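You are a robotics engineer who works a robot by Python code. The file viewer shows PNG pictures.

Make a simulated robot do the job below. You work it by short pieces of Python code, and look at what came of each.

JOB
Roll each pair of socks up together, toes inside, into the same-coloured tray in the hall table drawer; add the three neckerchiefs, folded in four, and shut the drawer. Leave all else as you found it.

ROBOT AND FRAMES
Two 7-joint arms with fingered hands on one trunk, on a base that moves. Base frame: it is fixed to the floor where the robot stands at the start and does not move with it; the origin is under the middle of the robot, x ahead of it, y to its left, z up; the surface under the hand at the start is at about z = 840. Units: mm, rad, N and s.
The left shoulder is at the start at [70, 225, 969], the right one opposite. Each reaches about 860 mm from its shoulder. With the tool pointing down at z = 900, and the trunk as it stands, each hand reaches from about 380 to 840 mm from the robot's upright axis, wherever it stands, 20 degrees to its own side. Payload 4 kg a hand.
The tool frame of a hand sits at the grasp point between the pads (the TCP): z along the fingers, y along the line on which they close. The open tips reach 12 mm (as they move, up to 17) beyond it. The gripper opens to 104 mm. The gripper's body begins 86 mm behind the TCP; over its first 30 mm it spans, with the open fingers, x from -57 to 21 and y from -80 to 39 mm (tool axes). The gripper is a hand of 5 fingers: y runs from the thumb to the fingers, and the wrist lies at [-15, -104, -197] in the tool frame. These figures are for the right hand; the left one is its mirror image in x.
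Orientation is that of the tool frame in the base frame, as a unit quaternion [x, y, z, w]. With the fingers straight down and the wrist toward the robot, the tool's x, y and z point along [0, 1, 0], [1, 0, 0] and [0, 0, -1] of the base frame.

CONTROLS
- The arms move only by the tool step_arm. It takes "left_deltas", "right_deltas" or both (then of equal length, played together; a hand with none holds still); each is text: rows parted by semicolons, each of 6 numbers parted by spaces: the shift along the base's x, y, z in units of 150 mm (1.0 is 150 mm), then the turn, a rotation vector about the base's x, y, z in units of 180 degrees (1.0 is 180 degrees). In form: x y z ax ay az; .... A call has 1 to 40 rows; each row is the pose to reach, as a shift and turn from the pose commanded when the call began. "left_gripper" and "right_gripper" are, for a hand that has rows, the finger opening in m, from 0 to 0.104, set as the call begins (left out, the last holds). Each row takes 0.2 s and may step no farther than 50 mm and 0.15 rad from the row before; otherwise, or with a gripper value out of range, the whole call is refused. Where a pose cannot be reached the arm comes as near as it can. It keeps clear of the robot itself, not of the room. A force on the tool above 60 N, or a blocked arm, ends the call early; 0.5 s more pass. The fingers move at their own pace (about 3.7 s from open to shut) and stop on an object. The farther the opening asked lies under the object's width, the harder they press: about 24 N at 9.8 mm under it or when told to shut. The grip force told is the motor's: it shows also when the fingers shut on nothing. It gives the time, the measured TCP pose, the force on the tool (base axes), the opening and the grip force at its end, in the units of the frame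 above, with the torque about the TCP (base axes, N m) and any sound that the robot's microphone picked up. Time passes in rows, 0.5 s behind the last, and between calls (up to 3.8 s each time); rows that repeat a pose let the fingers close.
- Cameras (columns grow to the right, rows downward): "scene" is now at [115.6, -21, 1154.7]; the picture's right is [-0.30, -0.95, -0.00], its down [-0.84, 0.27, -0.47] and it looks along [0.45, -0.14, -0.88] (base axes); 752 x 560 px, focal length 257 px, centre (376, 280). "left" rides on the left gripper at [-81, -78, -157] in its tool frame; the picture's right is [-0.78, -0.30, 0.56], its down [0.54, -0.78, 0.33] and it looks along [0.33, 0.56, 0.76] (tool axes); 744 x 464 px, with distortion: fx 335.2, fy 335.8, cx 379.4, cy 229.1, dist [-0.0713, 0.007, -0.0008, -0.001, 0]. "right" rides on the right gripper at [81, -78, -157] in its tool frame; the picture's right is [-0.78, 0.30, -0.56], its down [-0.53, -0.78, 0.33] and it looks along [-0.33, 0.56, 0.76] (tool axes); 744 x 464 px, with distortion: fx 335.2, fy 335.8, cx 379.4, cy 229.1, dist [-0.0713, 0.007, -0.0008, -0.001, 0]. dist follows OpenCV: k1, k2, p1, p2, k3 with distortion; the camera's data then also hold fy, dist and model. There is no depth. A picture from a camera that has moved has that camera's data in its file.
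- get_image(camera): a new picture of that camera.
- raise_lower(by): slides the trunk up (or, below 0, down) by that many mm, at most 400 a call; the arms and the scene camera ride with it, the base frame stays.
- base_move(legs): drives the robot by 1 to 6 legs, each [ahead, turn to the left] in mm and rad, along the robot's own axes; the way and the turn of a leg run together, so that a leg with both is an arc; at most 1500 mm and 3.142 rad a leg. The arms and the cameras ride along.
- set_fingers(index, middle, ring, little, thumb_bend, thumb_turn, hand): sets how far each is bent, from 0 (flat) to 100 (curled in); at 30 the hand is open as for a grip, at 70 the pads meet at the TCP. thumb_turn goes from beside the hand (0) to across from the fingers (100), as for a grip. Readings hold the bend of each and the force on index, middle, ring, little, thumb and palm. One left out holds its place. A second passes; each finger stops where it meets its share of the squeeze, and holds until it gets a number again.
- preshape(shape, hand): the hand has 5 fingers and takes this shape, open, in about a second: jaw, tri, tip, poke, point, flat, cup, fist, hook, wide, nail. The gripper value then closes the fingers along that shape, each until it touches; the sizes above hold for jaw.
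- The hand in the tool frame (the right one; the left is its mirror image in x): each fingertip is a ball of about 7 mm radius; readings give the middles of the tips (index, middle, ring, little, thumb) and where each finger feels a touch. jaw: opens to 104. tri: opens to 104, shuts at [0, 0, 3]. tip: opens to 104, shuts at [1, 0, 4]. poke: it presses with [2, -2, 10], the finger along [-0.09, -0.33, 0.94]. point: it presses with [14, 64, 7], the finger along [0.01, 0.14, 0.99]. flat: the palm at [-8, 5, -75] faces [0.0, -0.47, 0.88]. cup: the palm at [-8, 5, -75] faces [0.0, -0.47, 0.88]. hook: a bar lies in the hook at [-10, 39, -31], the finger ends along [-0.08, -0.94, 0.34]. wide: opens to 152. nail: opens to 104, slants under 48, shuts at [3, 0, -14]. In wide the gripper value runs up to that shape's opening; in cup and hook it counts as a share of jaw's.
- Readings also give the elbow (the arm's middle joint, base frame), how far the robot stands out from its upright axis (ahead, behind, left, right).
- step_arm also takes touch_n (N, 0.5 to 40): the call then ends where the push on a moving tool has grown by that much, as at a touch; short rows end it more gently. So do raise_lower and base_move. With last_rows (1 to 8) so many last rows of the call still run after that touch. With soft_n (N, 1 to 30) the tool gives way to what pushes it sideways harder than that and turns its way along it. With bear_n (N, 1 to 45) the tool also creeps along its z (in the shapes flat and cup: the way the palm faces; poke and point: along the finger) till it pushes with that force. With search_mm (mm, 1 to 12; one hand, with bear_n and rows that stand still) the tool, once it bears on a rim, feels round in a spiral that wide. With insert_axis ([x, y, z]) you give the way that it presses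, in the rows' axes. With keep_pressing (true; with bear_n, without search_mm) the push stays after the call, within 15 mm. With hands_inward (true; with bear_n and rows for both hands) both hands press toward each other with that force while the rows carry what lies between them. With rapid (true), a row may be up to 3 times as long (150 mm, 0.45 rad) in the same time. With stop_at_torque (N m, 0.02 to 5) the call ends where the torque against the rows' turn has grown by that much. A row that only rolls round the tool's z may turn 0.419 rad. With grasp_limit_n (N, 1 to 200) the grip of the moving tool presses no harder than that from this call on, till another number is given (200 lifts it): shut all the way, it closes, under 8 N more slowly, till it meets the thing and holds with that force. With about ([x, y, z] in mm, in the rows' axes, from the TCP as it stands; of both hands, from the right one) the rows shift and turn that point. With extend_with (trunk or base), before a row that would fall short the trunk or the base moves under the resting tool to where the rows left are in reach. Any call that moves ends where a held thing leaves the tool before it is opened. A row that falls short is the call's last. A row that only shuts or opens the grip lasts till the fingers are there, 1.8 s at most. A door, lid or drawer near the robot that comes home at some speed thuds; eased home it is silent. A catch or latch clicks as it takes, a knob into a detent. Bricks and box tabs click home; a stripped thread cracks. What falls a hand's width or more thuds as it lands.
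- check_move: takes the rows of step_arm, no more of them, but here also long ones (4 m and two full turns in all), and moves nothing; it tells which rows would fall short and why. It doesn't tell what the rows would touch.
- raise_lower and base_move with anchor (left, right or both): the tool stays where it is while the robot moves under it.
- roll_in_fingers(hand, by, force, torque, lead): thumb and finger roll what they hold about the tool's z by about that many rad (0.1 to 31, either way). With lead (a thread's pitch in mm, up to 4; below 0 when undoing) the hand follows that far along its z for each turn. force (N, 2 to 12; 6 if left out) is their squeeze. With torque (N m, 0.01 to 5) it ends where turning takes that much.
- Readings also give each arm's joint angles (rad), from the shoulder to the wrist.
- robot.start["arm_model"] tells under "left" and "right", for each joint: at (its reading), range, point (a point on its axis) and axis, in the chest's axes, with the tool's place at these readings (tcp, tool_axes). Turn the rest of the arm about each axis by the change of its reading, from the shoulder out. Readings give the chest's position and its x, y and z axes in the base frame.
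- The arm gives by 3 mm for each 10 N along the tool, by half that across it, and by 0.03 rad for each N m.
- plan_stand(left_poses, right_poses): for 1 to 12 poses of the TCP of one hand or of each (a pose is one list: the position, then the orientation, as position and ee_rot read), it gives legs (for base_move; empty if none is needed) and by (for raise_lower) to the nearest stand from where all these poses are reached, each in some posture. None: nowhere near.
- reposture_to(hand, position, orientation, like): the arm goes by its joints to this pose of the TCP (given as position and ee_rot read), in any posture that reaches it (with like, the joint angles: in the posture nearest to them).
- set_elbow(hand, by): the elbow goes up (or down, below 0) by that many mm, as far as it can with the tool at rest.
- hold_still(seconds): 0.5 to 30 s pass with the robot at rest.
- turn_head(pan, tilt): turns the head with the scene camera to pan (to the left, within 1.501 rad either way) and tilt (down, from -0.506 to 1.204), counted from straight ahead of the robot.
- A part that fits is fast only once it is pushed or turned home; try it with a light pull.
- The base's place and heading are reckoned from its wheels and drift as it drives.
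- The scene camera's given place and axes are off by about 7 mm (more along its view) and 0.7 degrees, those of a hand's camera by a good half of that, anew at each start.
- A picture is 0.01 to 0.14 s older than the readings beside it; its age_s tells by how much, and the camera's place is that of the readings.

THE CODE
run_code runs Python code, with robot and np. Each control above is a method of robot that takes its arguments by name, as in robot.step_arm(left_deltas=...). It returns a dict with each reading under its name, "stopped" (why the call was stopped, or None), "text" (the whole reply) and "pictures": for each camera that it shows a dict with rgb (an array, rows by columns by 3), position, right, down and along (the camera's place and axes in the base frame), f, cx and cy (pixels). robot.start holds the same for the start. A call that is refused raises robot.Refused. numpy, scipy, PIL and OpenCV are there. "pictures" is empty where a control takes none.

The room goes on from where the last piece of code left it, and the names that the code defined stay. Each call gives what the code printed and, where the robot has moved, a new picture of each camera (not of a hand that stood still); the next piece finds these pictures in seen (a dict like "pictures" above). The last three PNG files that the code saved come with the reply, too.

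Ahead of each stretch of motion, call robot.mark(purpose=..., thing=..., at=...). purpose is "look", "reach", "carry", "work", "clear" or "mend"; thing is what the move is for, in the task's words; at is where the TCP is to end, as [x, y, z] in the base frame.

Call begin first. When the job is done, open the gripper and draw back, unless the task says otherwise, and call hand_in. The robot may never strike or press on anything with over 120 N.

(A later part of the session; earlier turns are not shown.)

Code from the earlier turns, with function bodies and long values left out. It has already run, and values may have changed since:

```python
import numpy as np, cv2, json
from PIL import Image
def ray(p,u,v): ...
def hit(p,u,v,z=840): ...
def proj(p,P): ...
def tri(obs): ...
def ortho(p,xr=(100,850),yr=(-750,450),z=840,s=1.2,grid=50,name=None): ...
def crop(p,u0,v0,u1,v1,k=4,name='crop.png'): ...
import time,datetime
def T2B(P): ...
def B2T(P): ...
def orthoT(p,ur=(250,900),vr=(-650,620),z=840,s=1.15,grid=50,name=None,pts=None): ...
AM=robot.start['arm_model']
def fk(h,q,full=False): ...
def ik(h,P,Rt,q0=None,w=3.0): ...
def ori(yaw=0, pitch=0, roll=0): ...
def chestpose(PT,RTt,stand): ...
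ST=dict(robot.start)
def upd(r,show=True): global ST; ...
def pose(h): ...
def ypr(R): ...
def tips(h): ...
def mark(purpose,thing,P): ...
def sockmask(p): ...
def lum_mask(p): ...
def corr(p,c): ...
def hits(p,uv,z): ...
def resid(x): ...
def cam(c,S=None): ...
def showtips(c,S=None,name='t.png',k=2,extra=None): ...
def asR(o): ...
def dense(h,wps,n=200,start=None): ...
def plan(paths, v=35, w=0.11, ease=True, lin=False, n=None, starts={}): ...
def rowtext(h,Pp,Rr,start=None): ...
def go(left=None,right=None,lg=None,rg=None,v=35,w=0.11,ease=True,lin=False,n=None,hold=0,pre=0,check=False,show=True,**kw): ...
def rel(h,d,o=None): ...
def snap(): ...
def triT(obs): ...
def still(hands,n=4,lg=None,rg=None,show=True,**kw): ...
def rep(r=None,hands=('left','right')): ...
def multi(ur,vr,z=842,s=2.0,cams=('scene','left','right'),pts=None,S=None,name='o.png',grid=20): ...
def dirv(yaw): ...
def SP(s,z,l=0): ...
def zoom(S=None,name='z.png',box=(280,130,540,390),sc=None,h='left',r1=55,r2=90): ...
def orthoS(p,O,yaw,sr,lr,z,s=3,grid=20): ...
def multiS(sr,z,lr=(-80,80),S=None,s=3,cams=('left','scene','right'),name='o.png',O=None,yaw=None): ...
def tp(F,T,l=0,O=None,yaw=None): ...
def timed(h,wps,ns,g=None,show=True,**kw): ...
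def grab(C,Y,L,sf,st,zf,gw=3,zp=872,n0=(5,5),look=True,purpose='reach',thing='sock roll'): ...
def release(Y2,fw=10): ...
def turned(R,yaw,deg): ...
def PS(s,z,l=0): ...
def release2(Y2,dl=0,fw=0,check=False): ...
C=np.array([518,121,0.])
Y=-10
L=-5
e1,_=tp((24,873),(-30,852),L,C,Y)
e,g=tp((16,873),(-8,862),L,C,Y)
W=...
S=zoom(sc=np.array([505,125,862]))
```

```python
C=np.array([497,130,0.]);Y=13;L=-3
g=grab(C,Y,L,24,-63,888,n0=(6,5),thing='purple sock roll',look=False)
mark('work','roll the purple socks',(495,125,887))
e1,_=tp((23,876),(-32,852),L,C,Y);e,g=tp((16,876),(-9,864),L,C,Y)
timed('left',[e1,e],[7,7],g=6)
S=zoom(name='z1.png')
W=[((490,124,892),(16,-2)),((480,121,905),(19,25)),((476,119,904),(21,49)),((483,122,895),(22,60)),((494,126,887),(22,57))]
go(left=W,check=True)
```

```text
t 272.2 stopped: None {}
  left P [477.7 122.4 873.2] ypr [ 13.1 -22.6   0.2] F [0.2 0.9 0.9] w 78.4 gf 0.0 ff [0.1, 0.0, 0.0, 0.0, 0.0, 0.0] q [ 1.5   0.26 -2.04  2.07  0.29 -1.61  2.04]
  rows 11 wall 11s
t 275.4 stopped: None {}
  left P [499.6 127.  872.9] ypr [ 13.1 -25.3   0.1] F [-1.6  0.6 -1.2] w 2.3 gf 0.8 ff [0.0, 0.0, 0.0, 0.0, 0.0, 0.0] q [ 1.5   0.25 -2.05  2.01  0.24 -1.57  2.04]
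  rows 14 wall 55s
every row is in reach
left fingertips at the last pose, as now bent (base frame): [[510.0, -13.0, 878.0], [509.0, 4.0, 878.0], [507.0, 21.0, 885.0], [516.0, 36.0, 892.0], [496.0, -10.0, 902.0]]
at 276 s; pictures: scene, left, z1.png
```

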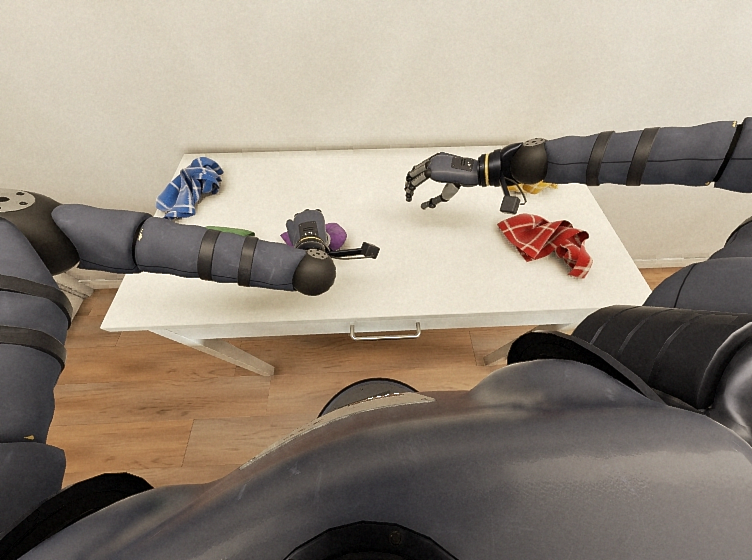

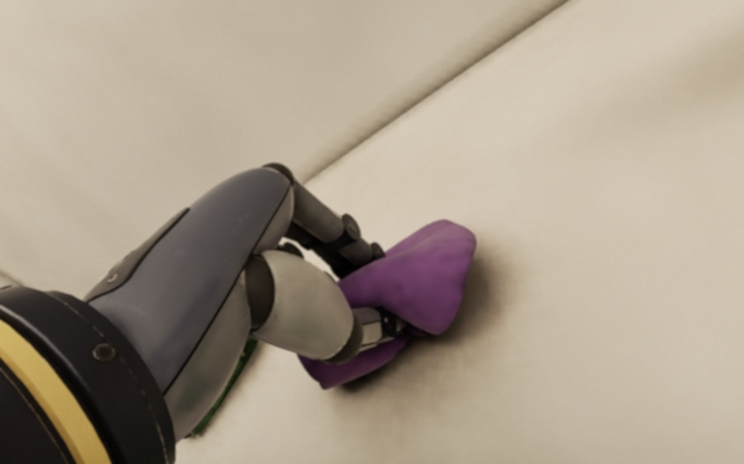

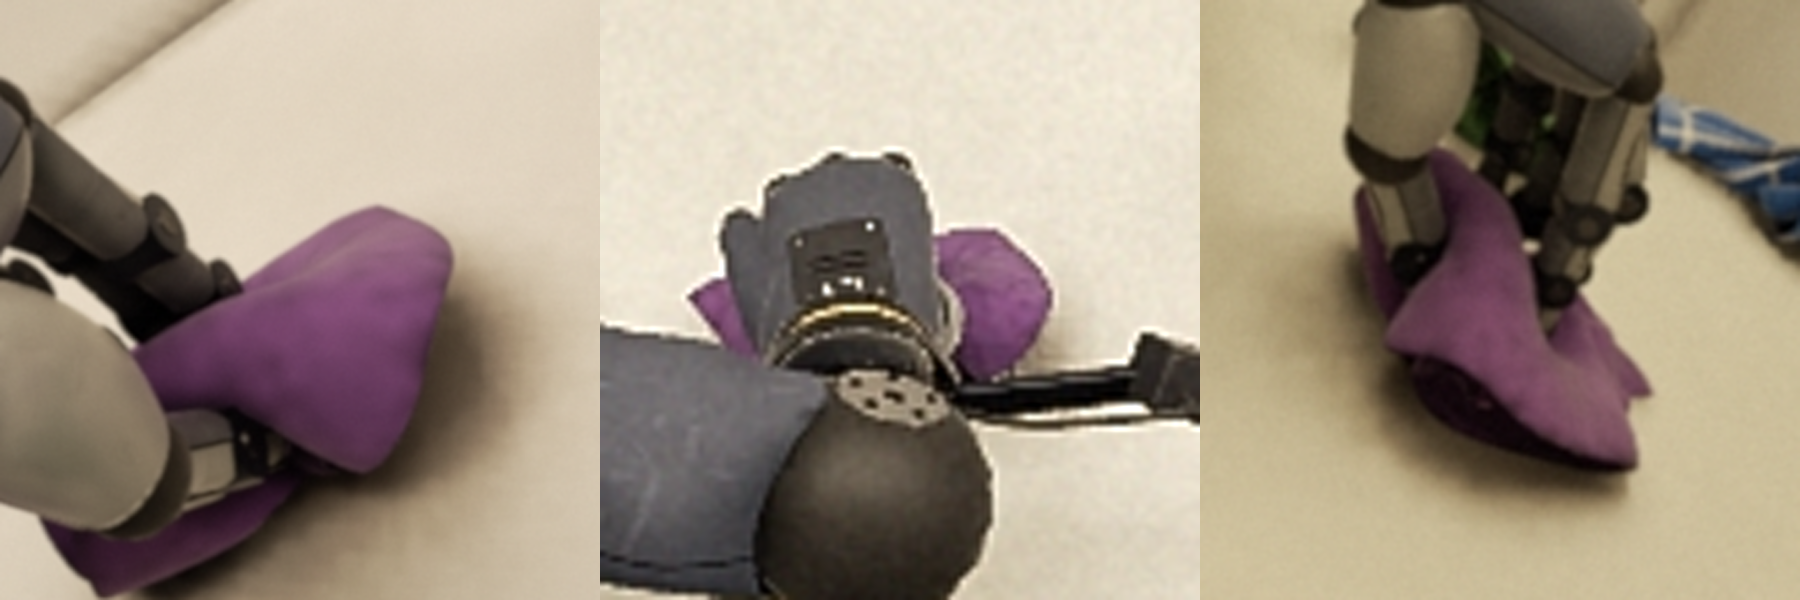

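```python
print(W)
mark('work','purple pair of socks',(494,126,887))
r=go(left=W,v=12,w=0.11,lg=1)
print(pose('left')[0], ypr(pose('left')[1]))
```

```text
[((490, 124, 892), (16, -2)), ((480, 121, 905), (19, 25)), ((476, 119, 904), (21, 49)), ((483, 122, 895), (22, 60)), ((494, 126, 887), (22, 57))]
t 279.9 stopped: None {}
  left P [494.4 126.5 887.1] ypr [22.  56.9 -0. ] F [ 1.7 -1.6  1.8] w 0.0 gf 24.4 ff [0.0, 0.0, 0.0, 0.0, 0.0, 0.1] q [ 1.42  0.1  -1.58  0.94  1.75 -1.66  0.96]
  rows 17 wall 71s
[494.42062314 126.49880399 887.1       ] [ 2.20199045e+01  5.69437614e+01 -4.26398451e-02]
at 280 s; pictures: scene, left
```

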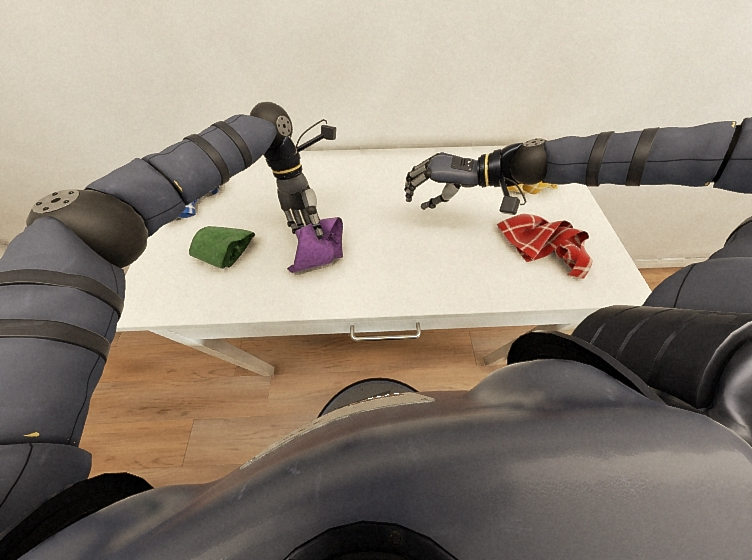

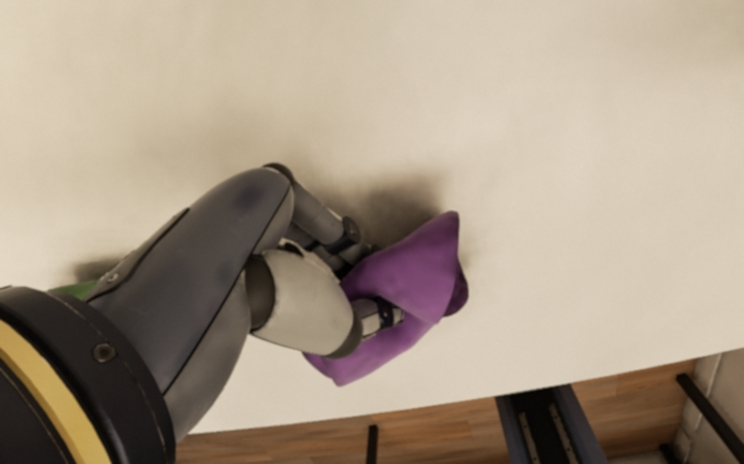

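```python
S=snap()
```

```text
at 280 s; pictures: none, as the robot has not moved
```

```python
zoom(S,sc=(480,120,860),name='z.png',r1=60,r2=120)
Image.fromarray(S['right']['rgb']).save('r.png')
release2(22,fw=3,check=True)
```

```text
every row is in reach
left fingertips at the last pose, as now bent (base frame): [[538.0, -10.0, 914.0], [535.0, 7.0, 915.0], [529.0, 24.0, 918.0], [529.0, 38.0, 931.0], [517.0, -7.0, 916.0]]
at 280 s; pictures: scene, z.png, r.png
```

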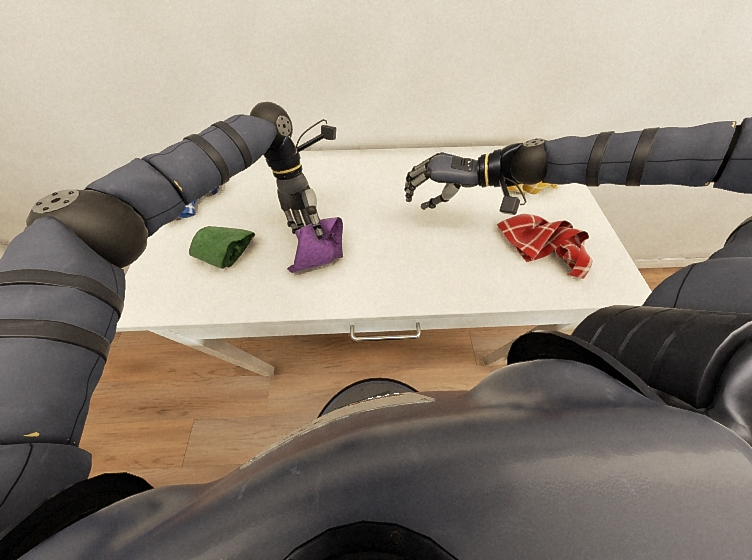

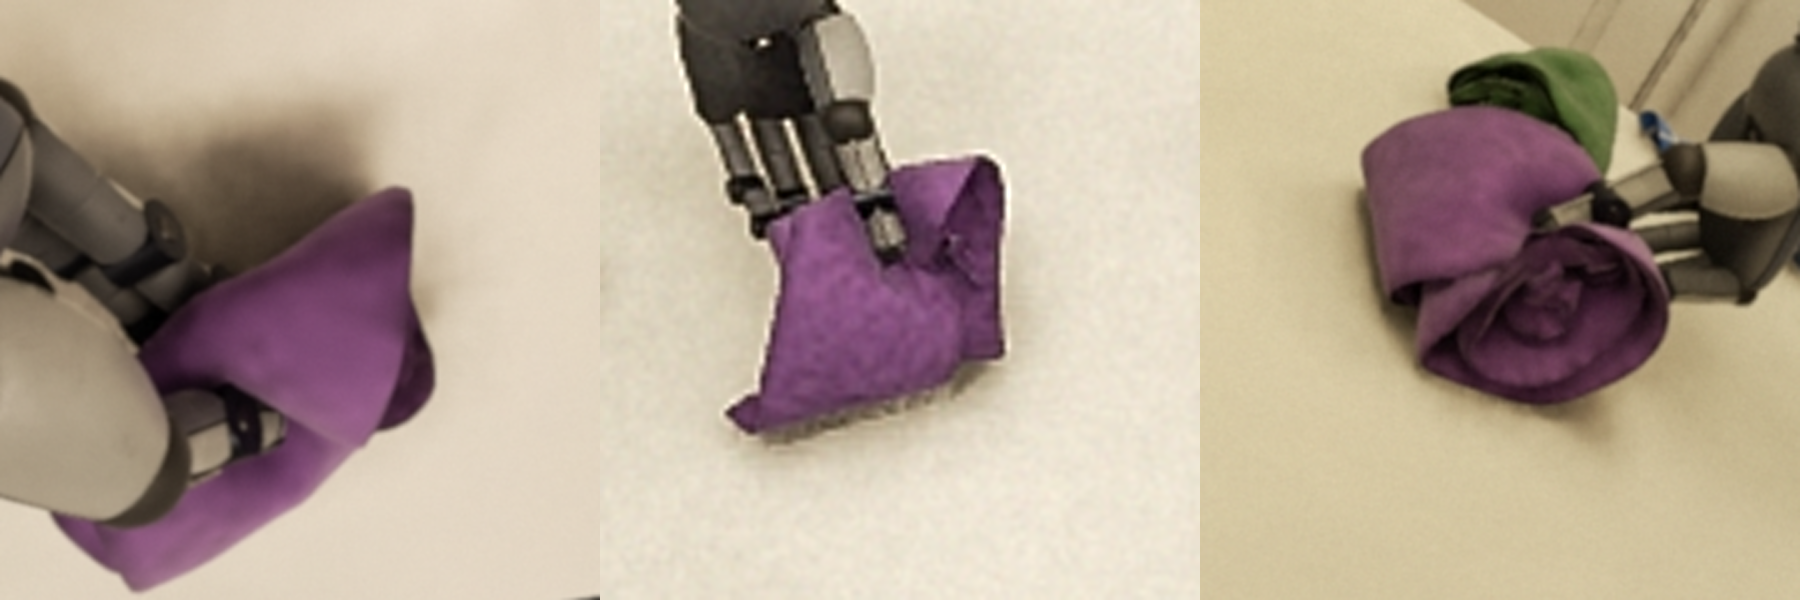

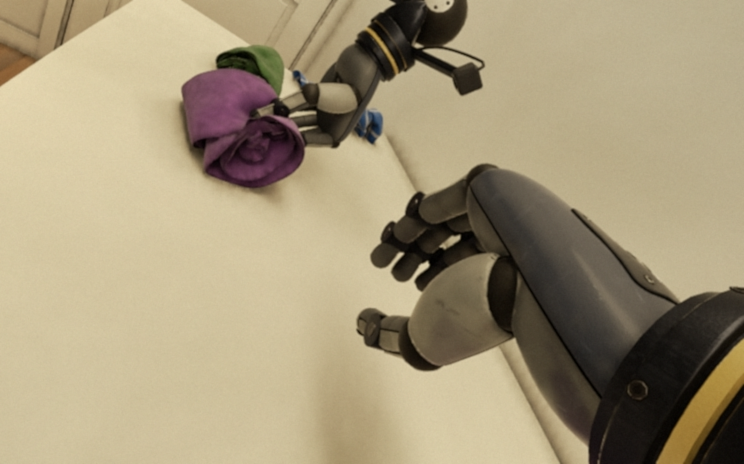

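```python
release2(22,fw=3)
S=zoom(sc=(480,120,860),name='z.png',r1=60,r2=120)
```

```text
t 282.9 stopped: None {}
  left P [514.7 133.9 919.1] ypr [21.9  3.  -0.1] F [ 1.7 -0.9 -0.2] w 41.0 gf 0.0 ff [0.0, 0.0, 0.0, 0.0, 0.0, 0.0] q [ 1.66  0.28 -1.82  1.78  1.01 -1.4   1.73]
  rows 12 wall 33s
at 283 s; pictures: scene, left, z.png
```

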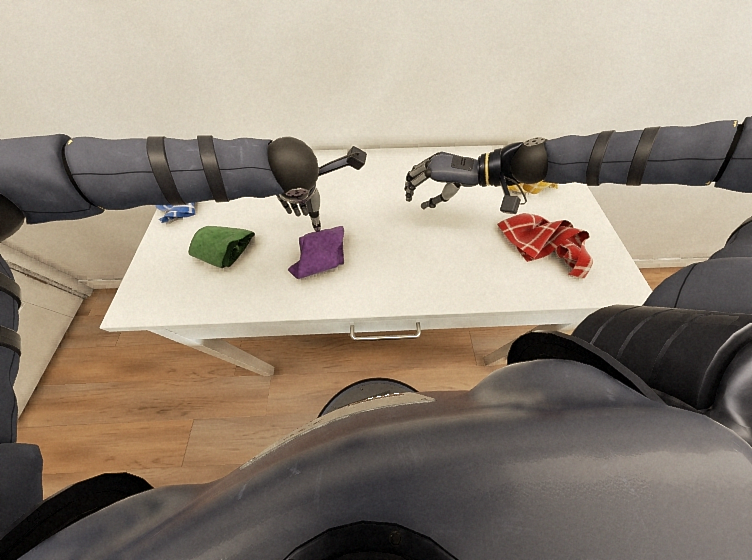

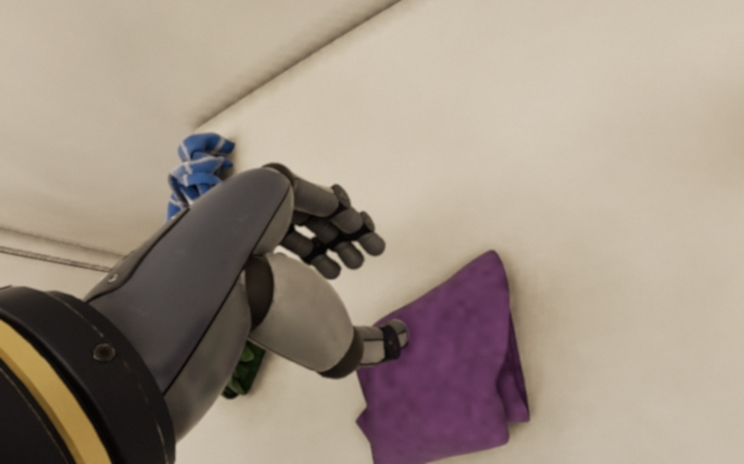

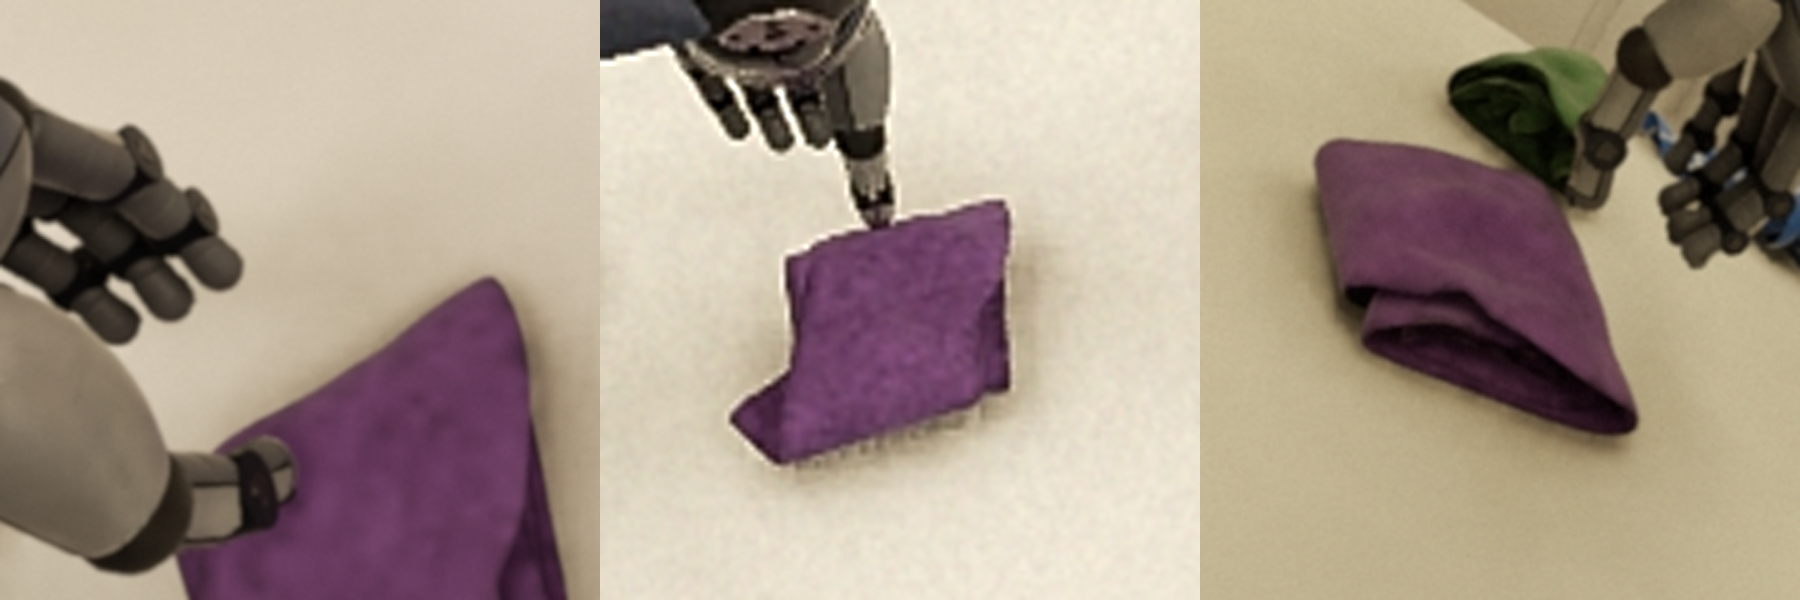

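```python
multi((370,600),(20,260),z=865,s=2.5,S=S)
Image.fromarray(cv2.resize(S['right']['rgb'][30:230,130:380],(1250,1000),interpolation=cv2.INTER_CUBIC)).save('r.png')
```

```text
at 283 s; pictures: o.png, r.png
```

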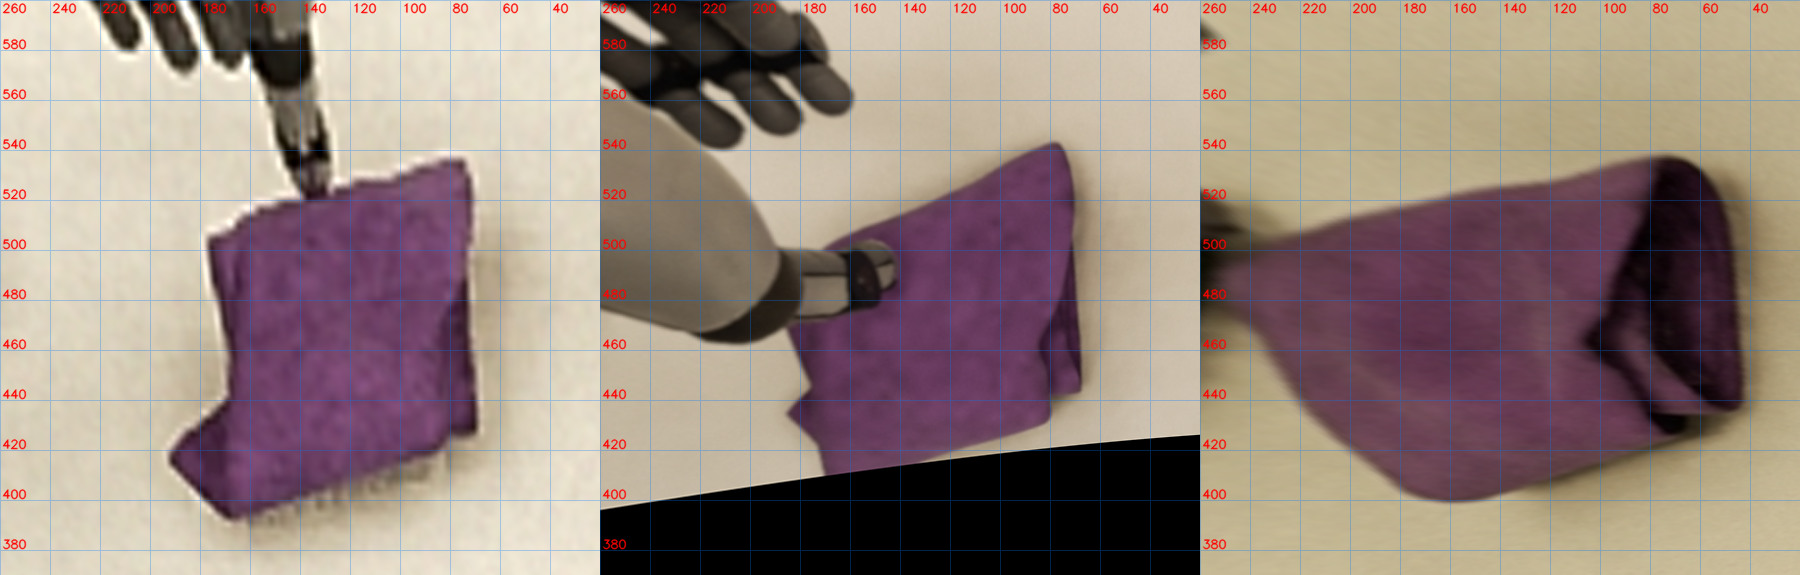

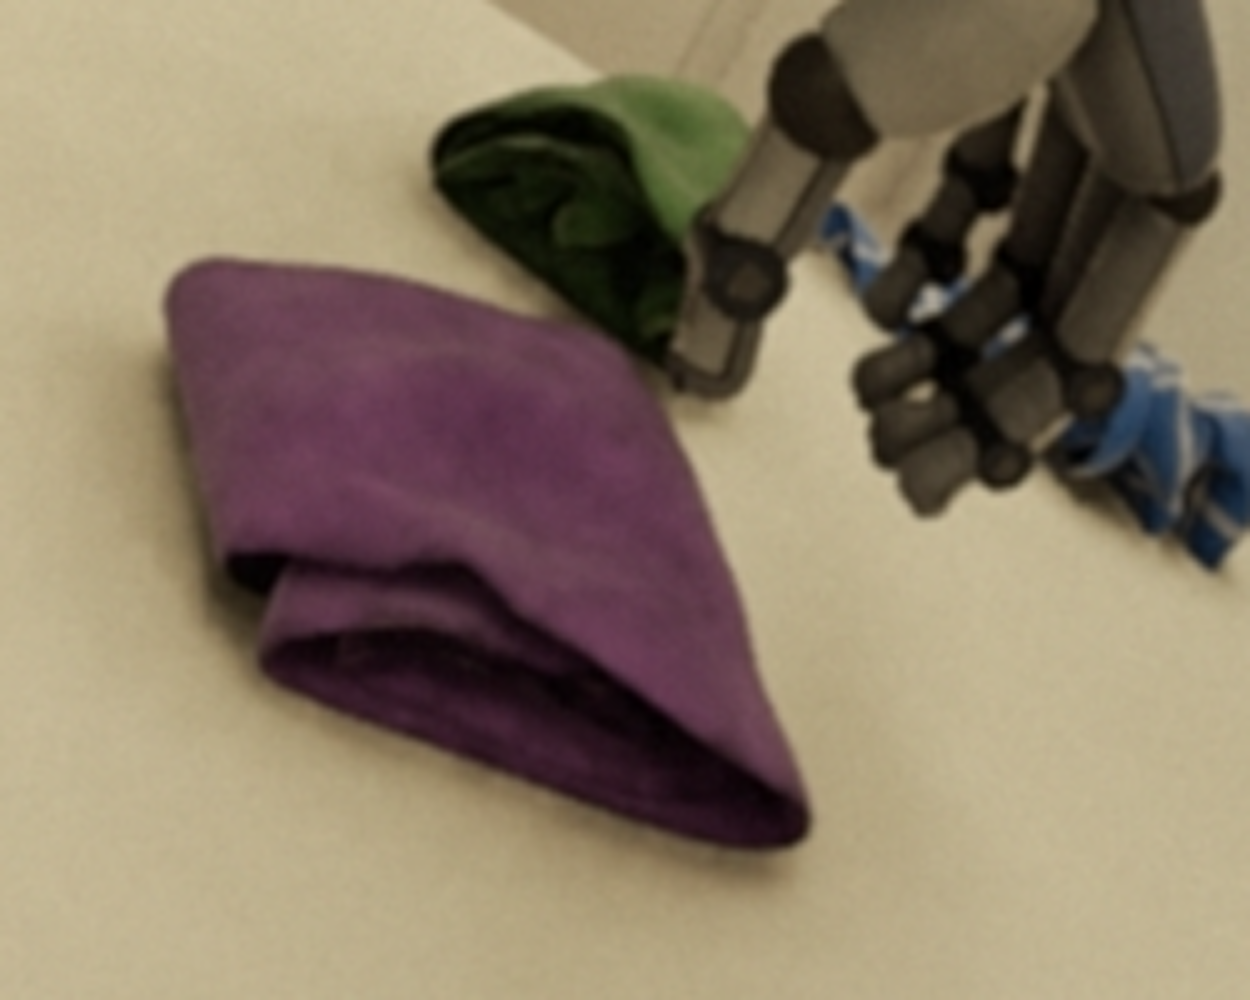

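```python
ims=[robot.get_image(camera='right')['pictures']['right']['rgb'].astype(np.float32) for _ in range(6)]
m=np.mean(ims,0)
c=m[110:210,170:300]
c=cv2.resize(c,(1300,1000),interpolation=cv2.INTER_CUBIC)
g=np.clip(c/140,0,1)**0.6*255
Image.fromarray(g.astype(np.uint8)).save('r.png')
c=m[35:110,205:295]
c=cv2.resize(c,(1080,900),interpolation=cv2.INTER_CUBIC)
g=np.clip(c/140,0,1)**0.6*255
Image.fromarray(g.astype(np.uint8)).save('r2.png')
import os
print(sorted(os.listdir('.'))[:80]); print(os.getcwd())
```

```text
['.link', '.mark', '.new', '.shown', 'c1.png', 'c2.png', 'c3.png', 'now.json', 'o.png', 'o0.png', 'o1.png', 'pics', 'printed.txt', 'r.png', 'r2.png', 'scene0.png', 't1.png', 't2.png', 'z.png', 'z1.png', 'z2.png']
/workdir/runs/start0
at 283 s; pictures: r.png, r2.png
```

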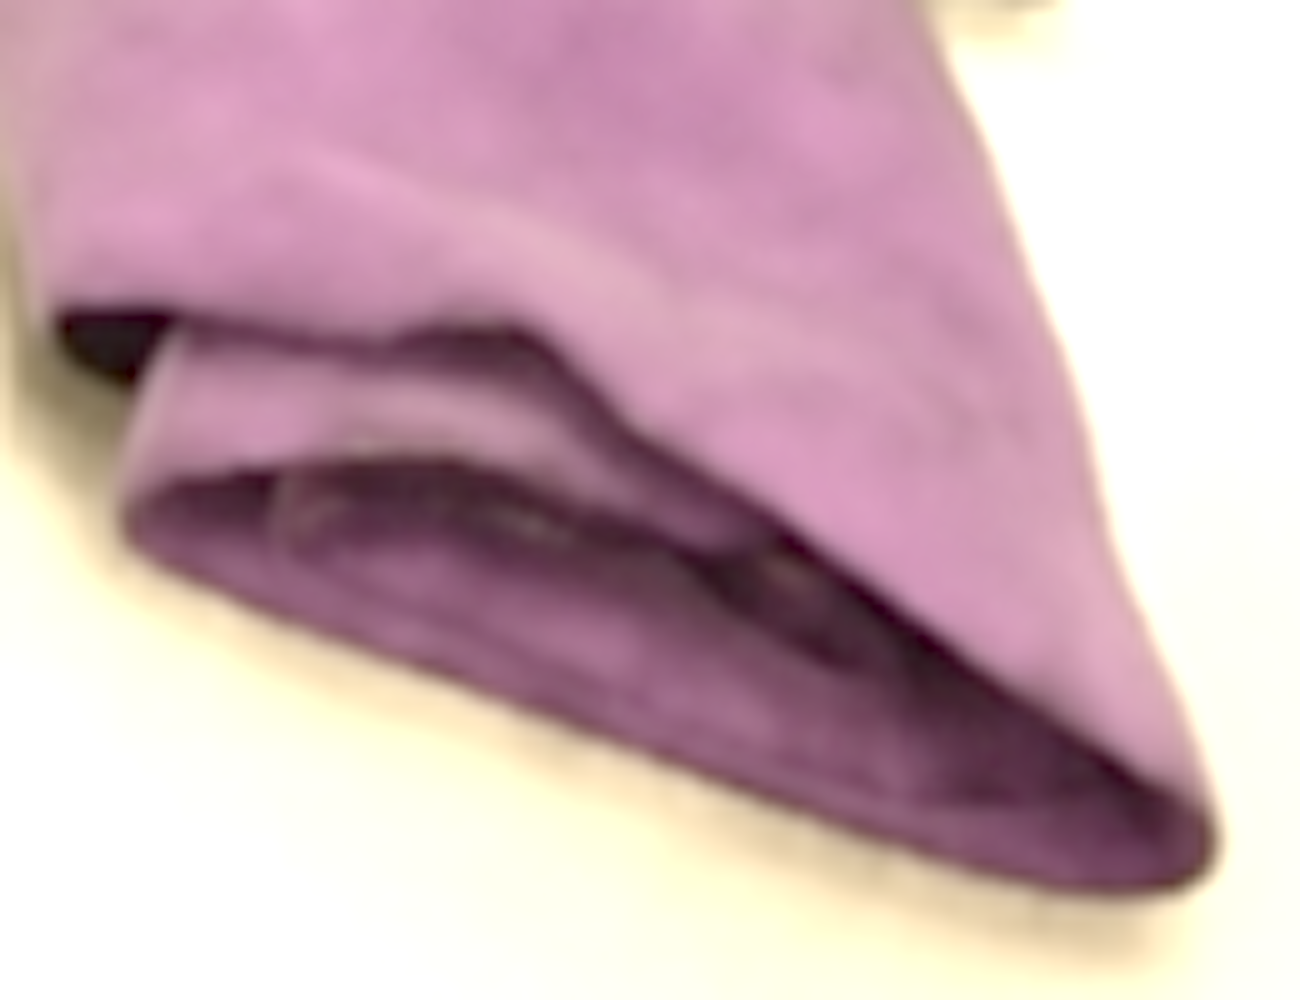

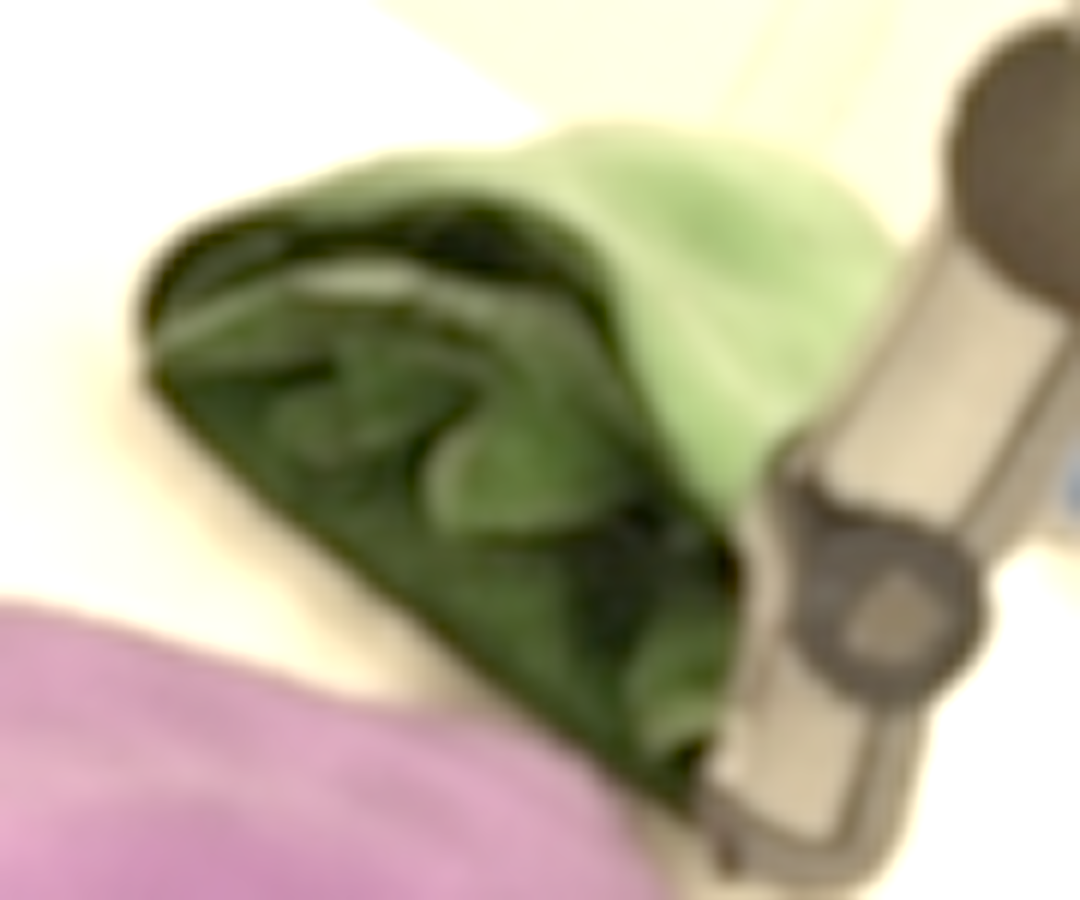

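View /workdir/runs/start0/pics/000_scene.png

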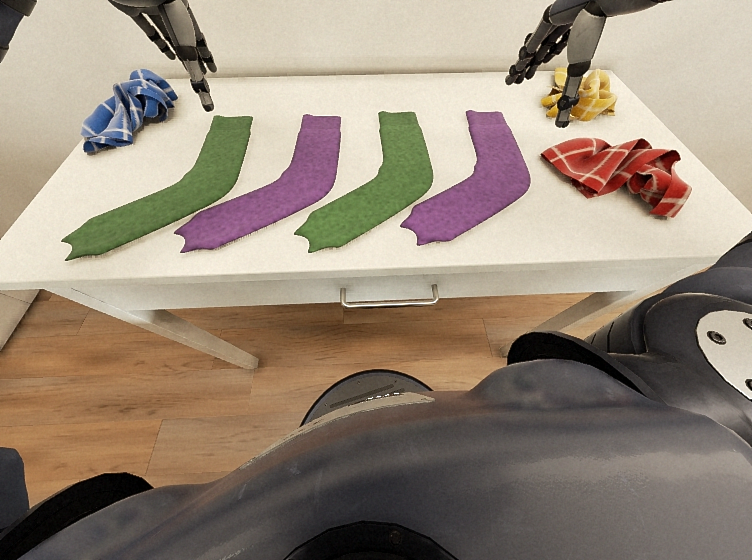

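```python
ims=[robot.get_image(camera='scene')['pictures']['scene']['rgb'].astype(np.float32) for _ in range(4)]
m=np.mean(ims,0).astype(np.uint8)
Image.fromarray(cv2.resize(m[290:400,310:470],(1440,990),interpolation=cv2.INTER_CUBIC)).save('z.png')
a=[np.array(Image.open('pics/000_%s.png'%c).convert('RGB')) for c in ('left','right')]
Image.fromarray(np.hstack(a)).save('r.png')
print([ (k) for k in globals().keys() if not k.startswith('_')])
```

```text
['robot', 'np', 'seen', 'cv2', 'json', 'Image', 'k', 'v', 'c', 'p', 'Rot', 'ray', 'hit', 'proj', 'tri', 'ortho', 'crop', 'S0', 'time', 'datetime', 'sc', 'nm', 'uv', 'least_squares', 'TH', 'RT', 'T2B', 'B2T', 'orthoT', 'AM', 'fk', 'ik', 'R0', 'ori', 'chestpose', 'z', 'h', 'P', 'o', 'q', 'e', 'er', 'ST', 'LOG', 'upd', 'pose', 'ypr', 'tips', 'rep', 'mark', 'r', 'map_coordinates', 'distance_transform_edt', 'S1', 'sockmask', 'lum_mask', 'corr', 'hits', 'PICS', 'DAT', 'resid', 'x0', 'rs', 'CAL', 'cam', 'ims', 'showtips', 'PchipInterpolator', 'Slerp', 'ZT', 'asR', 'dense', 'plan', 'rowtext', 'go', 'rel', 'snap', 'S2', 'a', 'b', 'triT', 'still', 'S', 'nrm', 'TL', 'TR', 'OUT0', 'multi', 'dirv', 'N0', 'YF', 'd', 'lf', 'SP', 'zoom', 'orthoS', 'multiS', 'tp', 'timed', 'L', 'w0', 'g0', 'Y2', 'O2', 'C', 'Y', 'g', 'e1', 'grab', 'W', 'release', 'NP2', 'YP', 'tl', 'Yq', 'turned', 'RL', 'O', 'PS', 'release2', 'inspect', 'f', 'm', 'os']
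at 283 s; pictures: z.png, r.png
```

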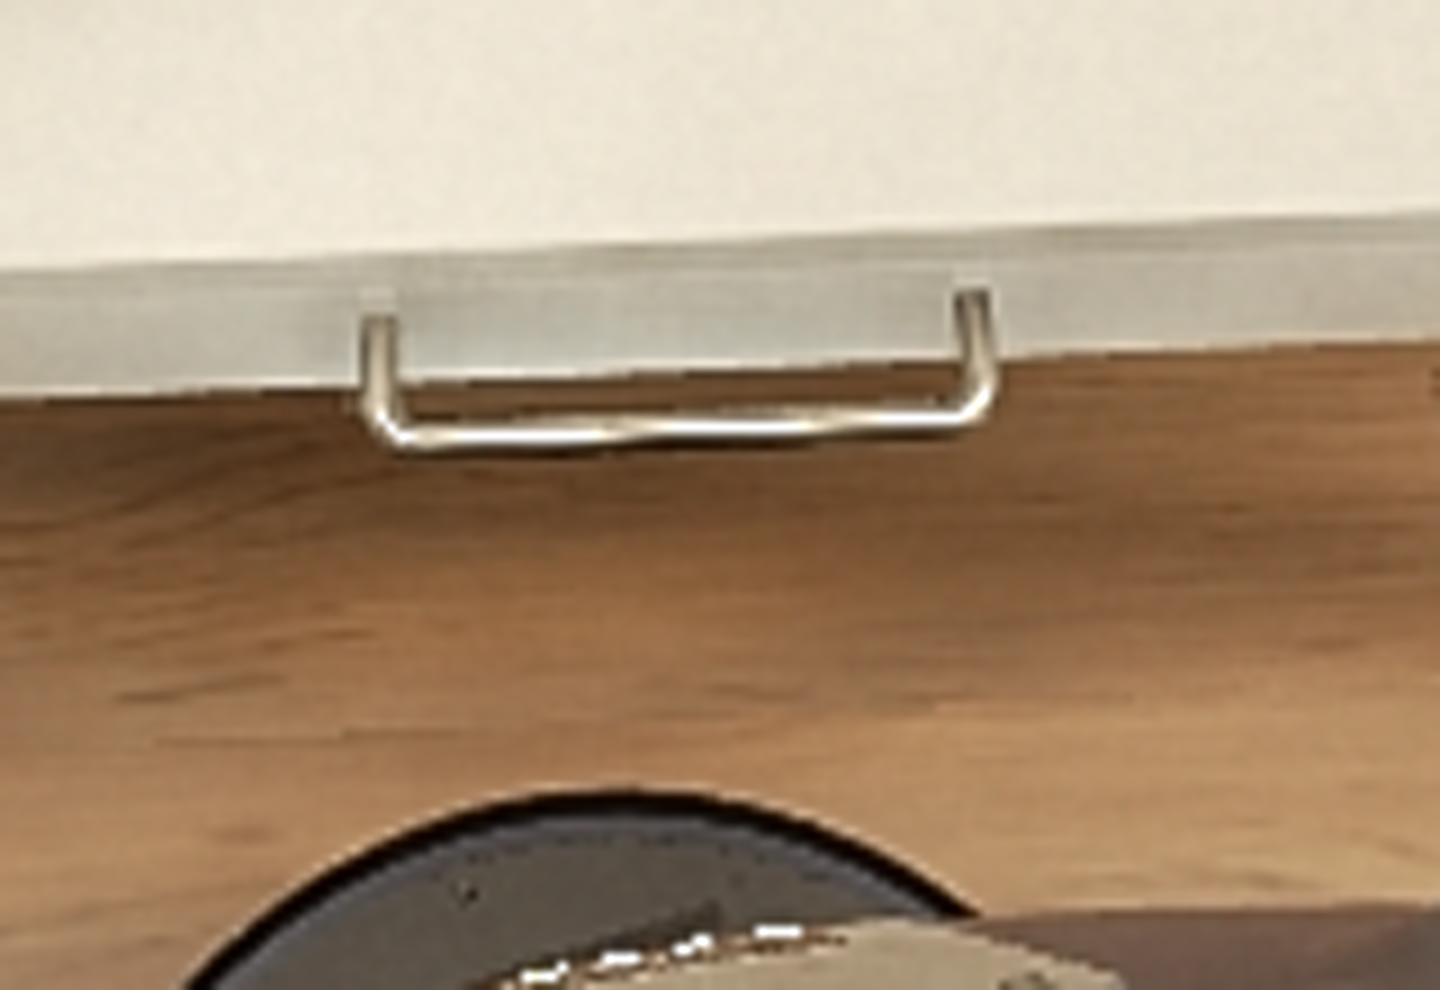

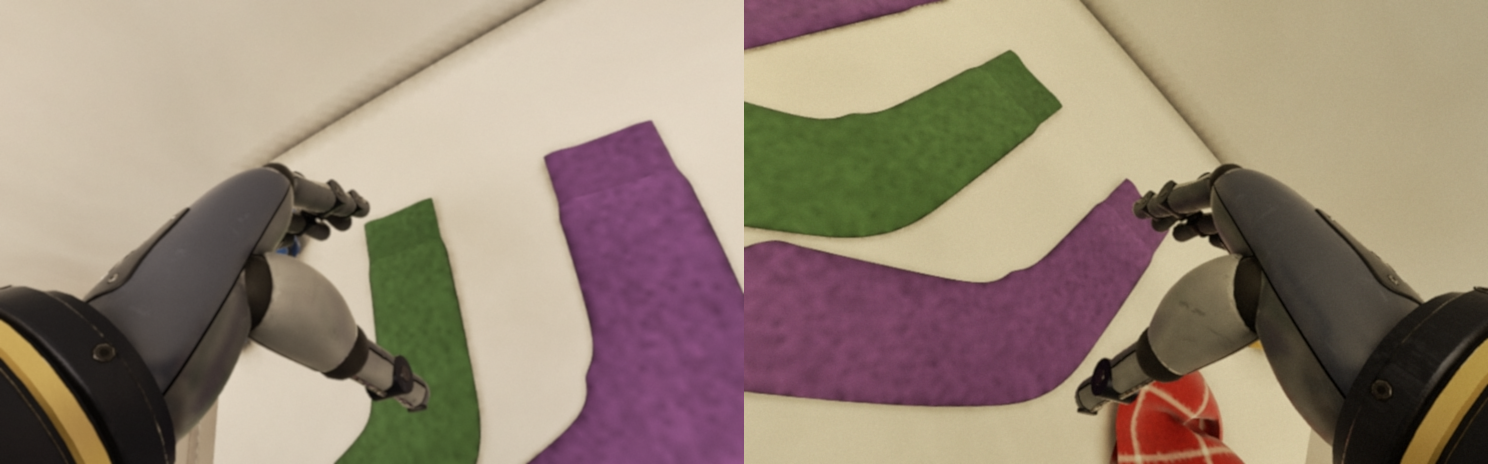

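```python
def ikT(h,P,o,stand,q0=None):
    p,R=chestpose(P,asR(o),stand);q,e,er=ik(h,p,R,q0);pts=fk(h,q,True)[2]
    return q,e,er,pts
qr=np.array(ST['right_joint angles']);ql=np.array(ST['left_joint angles'])
for stand in [(-330,40,0,1168),(-330,100,0,1168),(-330,40,0,1080)]:
    print(stand)
    q=np.array(AM['right']['at'])
    for u in (292,200,100,0,-40):
        q,e,er,pts=ikT('right',(u,-40,757),(5,-68),stand,q)
        print('  ',u,q.round(2),round(e,1),round(er,3),'elbow',pts[3].round(),'wrist',pts[5].round())
    for P,o in (((470,125,872),(15,-25)),((490,365,872),(-20,-25))):
        q,e,er,pts=ikT('left',P,o,stand,ql);print('  L',q.round(2),round(e,1),round(er,3))
print(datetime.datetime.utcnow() if hasattr(datetime,'datetime') else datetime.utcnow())
```

```text
(-330, 40, 0, 1168)
   292 [ 0.53  0.35 -1.34  1.16 -1.52 -1.11  2.33] 0.0 0.0 elbow [ 233. -319. -271.] wrist [ 402. -114. -434.]
   200 [ 0.3   0.44 -1.25  1.44 -1.63 -1.16  2.18] 0.0 0.0 elbow [ 166. -349. -291.] wrist [ 310. -114. -434.]
   100 [ 0.08  0.51 -1.24  1.63 -1.77 -1.25  2.11] 0.0 0.0 elbow [  99. -369. -296.] wrist [ 210. -114. -434.]
   0 [-0.14  0.54 -1.26  1.71 -1.94 -1.36  2.08] 0.0 0.0 elbow [  35. -379. -290.] wrist [ 110. -114. -434.]
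   -40 [-0.22  0.55 -1.28  1.72 -2.01 -1.41  2.07] 0.0 0.0 elbow [  12. -381. -286.] wrist [  70. -114. -434.]
  L [ 1.25  0.11 -1.48  0.83  0.2  -0.98  1.45] 0.0 0.0
  L [ 1.32  0.48 -1.66  0.42 -0.46  0.43  1.97] 0.0 0.0
(-330, 100, 0, 1168)
   292 [ 0.46  0.46 -1.23  1.21 -1.61 -1.04  2.41] 0.0 0.0 elbow [ 212. -356. -268.] wrist [ 402. -174. -434.]
   200 [ 0.29  0.58 -1.24  1.49 -1.64 -1.16  2.28] 0.0 0.0 elbow [ 157. -391. -272.] wrist [ 310. -174. -434.]
   100 [ 0.07  0.66 -1.23  1.67 -1.76 -1.27  2.21] 0.0 0.0 elbow [  94. -412. -271.] wrist [ 210. -174. -434.]
   0 [-0.17  0.7  -1.22  1.76 -1.93 -1.38  2.18] 0.0 0.0 elbow [  33. -422. -263.] wrist [ 110. -174. -434.]
   -40 [-0.26  0.7  -1.23  1.77 -2.   -1.43  2.18] 0.0 0.0 elbow [   9. -423. -258.] wrist [  70. -174. -434.]
  L [ 1.27 -0.08 -1.52  0.61  0.22 -0.96  1.47] 0.0 0.0
  L [ 1.15  0.46 -1.04  0.64  1.61 -0.44 -0.6 ] 0.0 0.0
(-330, 40, 0, 1080)
   292 [ 0.5   0.46 -1.17  1.52 -1.4  -0.99  2.03] 0.0 0.0 elbow [ 222. -354. -264.] wrist [ 402. -114. -346.]
   200 [ 0.24  0.52 -1.09  1.77 -1.52 -1.02  1.91] 0.0 0.0 elbow [ 148. -372. -285.] wrist [ 310. -114. -346.]
   100 [ 0.01  0.58 -1.12  1.96 -1.68 -1.13  1.85] 0.0 0.0 elbow [  82. -391. -286.] wrist [ 210. -114. -346.]
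   0 [-0.18  0.63 -1.23  2.06 -1.88 -1.27  1.84] 0.0 0.0 elbow [  26. -405. -274.] wrist [ 110. -114. -346.]
   -40 [-0.25  0.65 -1.28  2.06 -1.97 -1.33  1.84] 0.0 0.0 elbow [   6. -408. -268.] wrist [  70. -114. -346.]
  L [ 1.39  0.17 -1.48  0.97  0.35 -1.1   1.36] 0.0 0.0
  L [ 1.27  0.57 -1.    0.67  1.62 -0.61 -0.6 ] 0.0 0.0
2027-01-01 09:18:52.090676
at 283 s; pictures: none, as the robot has not moved
```

```python
mark('reach','hall table drawer',(170,-250,935))
t0=time.time()
r=upd(robot.base_move(legs=[[-60,-0.33],[-270,0.07]]))
print(ST['robot x, y, heading'],ST['chest position'],ST['chest axes'],time.time()-t0)
def stand():
    c=B2T(ST['chest position']);ax=B2T(np.array(ST['chest axes'][0]));return (c[0],c[1],np.degrees(np.arctan2(ax[1],ax[0])),c[2])
print(stand())
r=upd(robot.turn_head(pan=-0.05,tilt=0.85),False)
```

```text
t 286.2 stopped: None {}
  left P [201.3   0.  919.8] ypr [ 6.7  2.8 -0.3] F [0.3 0.1 0.1] w 41.0 gf 0.0 ff [0.0, 0.0, 0.0, 0.0, 0.1, 0.0] q [ 1.66  0.29 -1.82  1.79  1.   -1.4   1.74]
  right P [ 169.3 -234.   935.8] ypr [ 56.9 -27.9  -0. ] F [-1.8  2.4  0.5] w 25.0 gf 0.0 ff [0.0, 0.1, 0.0, 0.0, 0.0, 0.0] q [ 2.07  1.27 -2.52  1.93  0.01  0.36  1.36]
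[-314.5, 90.1, -0.264] [-317.5, 91.0, 1168.2] [[0.9651, -0.2618, 0.001], [0.2618, 0.9651, 0.0], [-0.0009, 0.0002, 1.0]] 2.7323904037475586
(np.float64(-330.2457800819718), np.float64(4.997473166504445), np.float64(-0.05114105216922429), np.float64(1168.2))
at 287 s; pictures: scene, right, left
```

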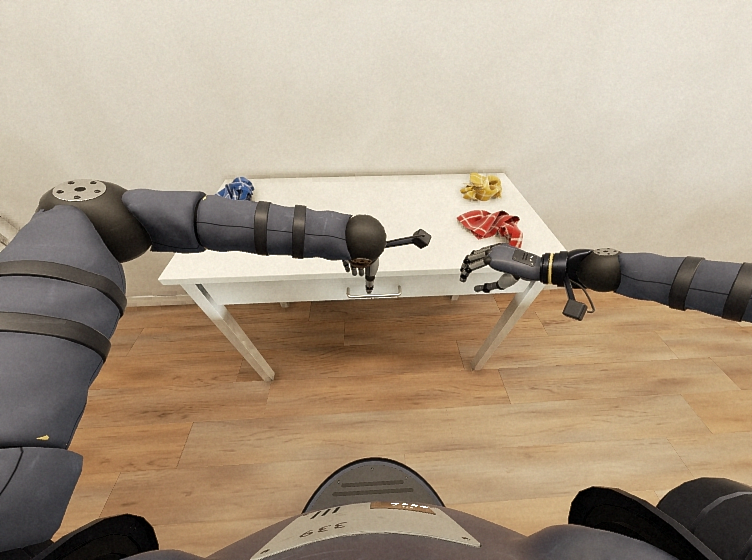

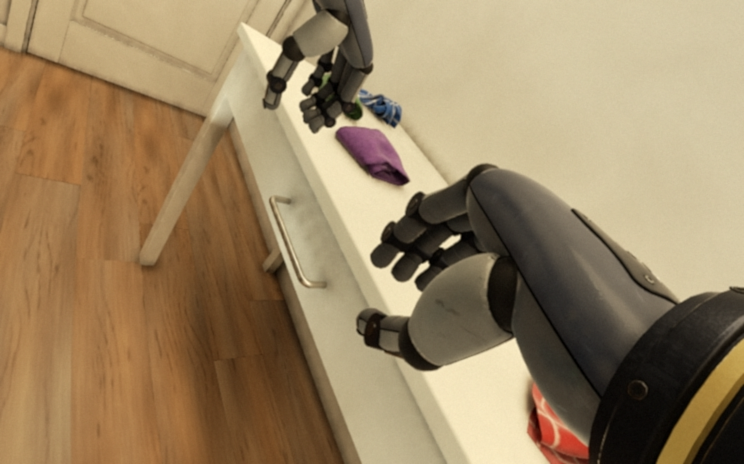

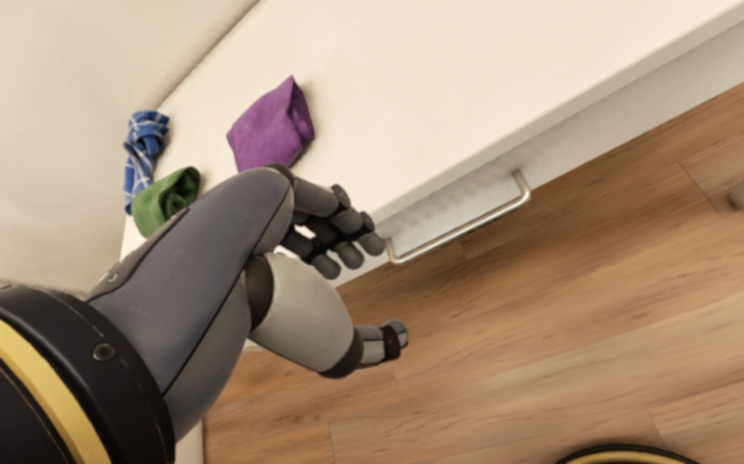

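```python
S=snap()
def cz(im,b,k): return cv2.resize(im[b[1]:b[3],b[0]:b[2]],None,fx=k,fy=k,interpolation=cv2.INTER_CUBIC)
def ov(S,pts,boxes,name='z.png',H=600,col=(255,0,0),lines=None):
    out=[]
    for c,b in boxes.items():
        k=H/(b[3]-b[1]);im=cz(S[c]['rgb'],b,k).copy()
        def px(P): 
            uv=proj(cam(c,S),T2B(np.array(P,float)));return (int(round((uv[0]-b[0]+.5)*k-.5)),int(round((uv[1]-b[1]+.5)*k-.5)))
        for P in pts: cv2.circle(im,px(P),2,col,-1)
        for A,B in (lines or []):
            for t in np.linspace(0,1,25): cv2.circle(im,px(np.array(A)*(1-t)+np.array(B)*t),1,col,-1)
        out.append(im[:H] if im.shape[0]>=H else np.pad(im,((0,H-im.shape[0]),(0,0),(0,0))))
    Image.fromarray(np.hstack(out)).save(name)
pts=[(287,v,759) for v in (45,20,-22,-60,-90)]+[(320,54,759),(320,-99,759)]
ov(S,pts,{'left':(370,140,550,290),'right':(240,180,360,310),'scene':(335,265,415,320)},H=520,lines=[((308,200,840),(309,-200,840))])
```

```text
at 287 s; pictures: z.png
```

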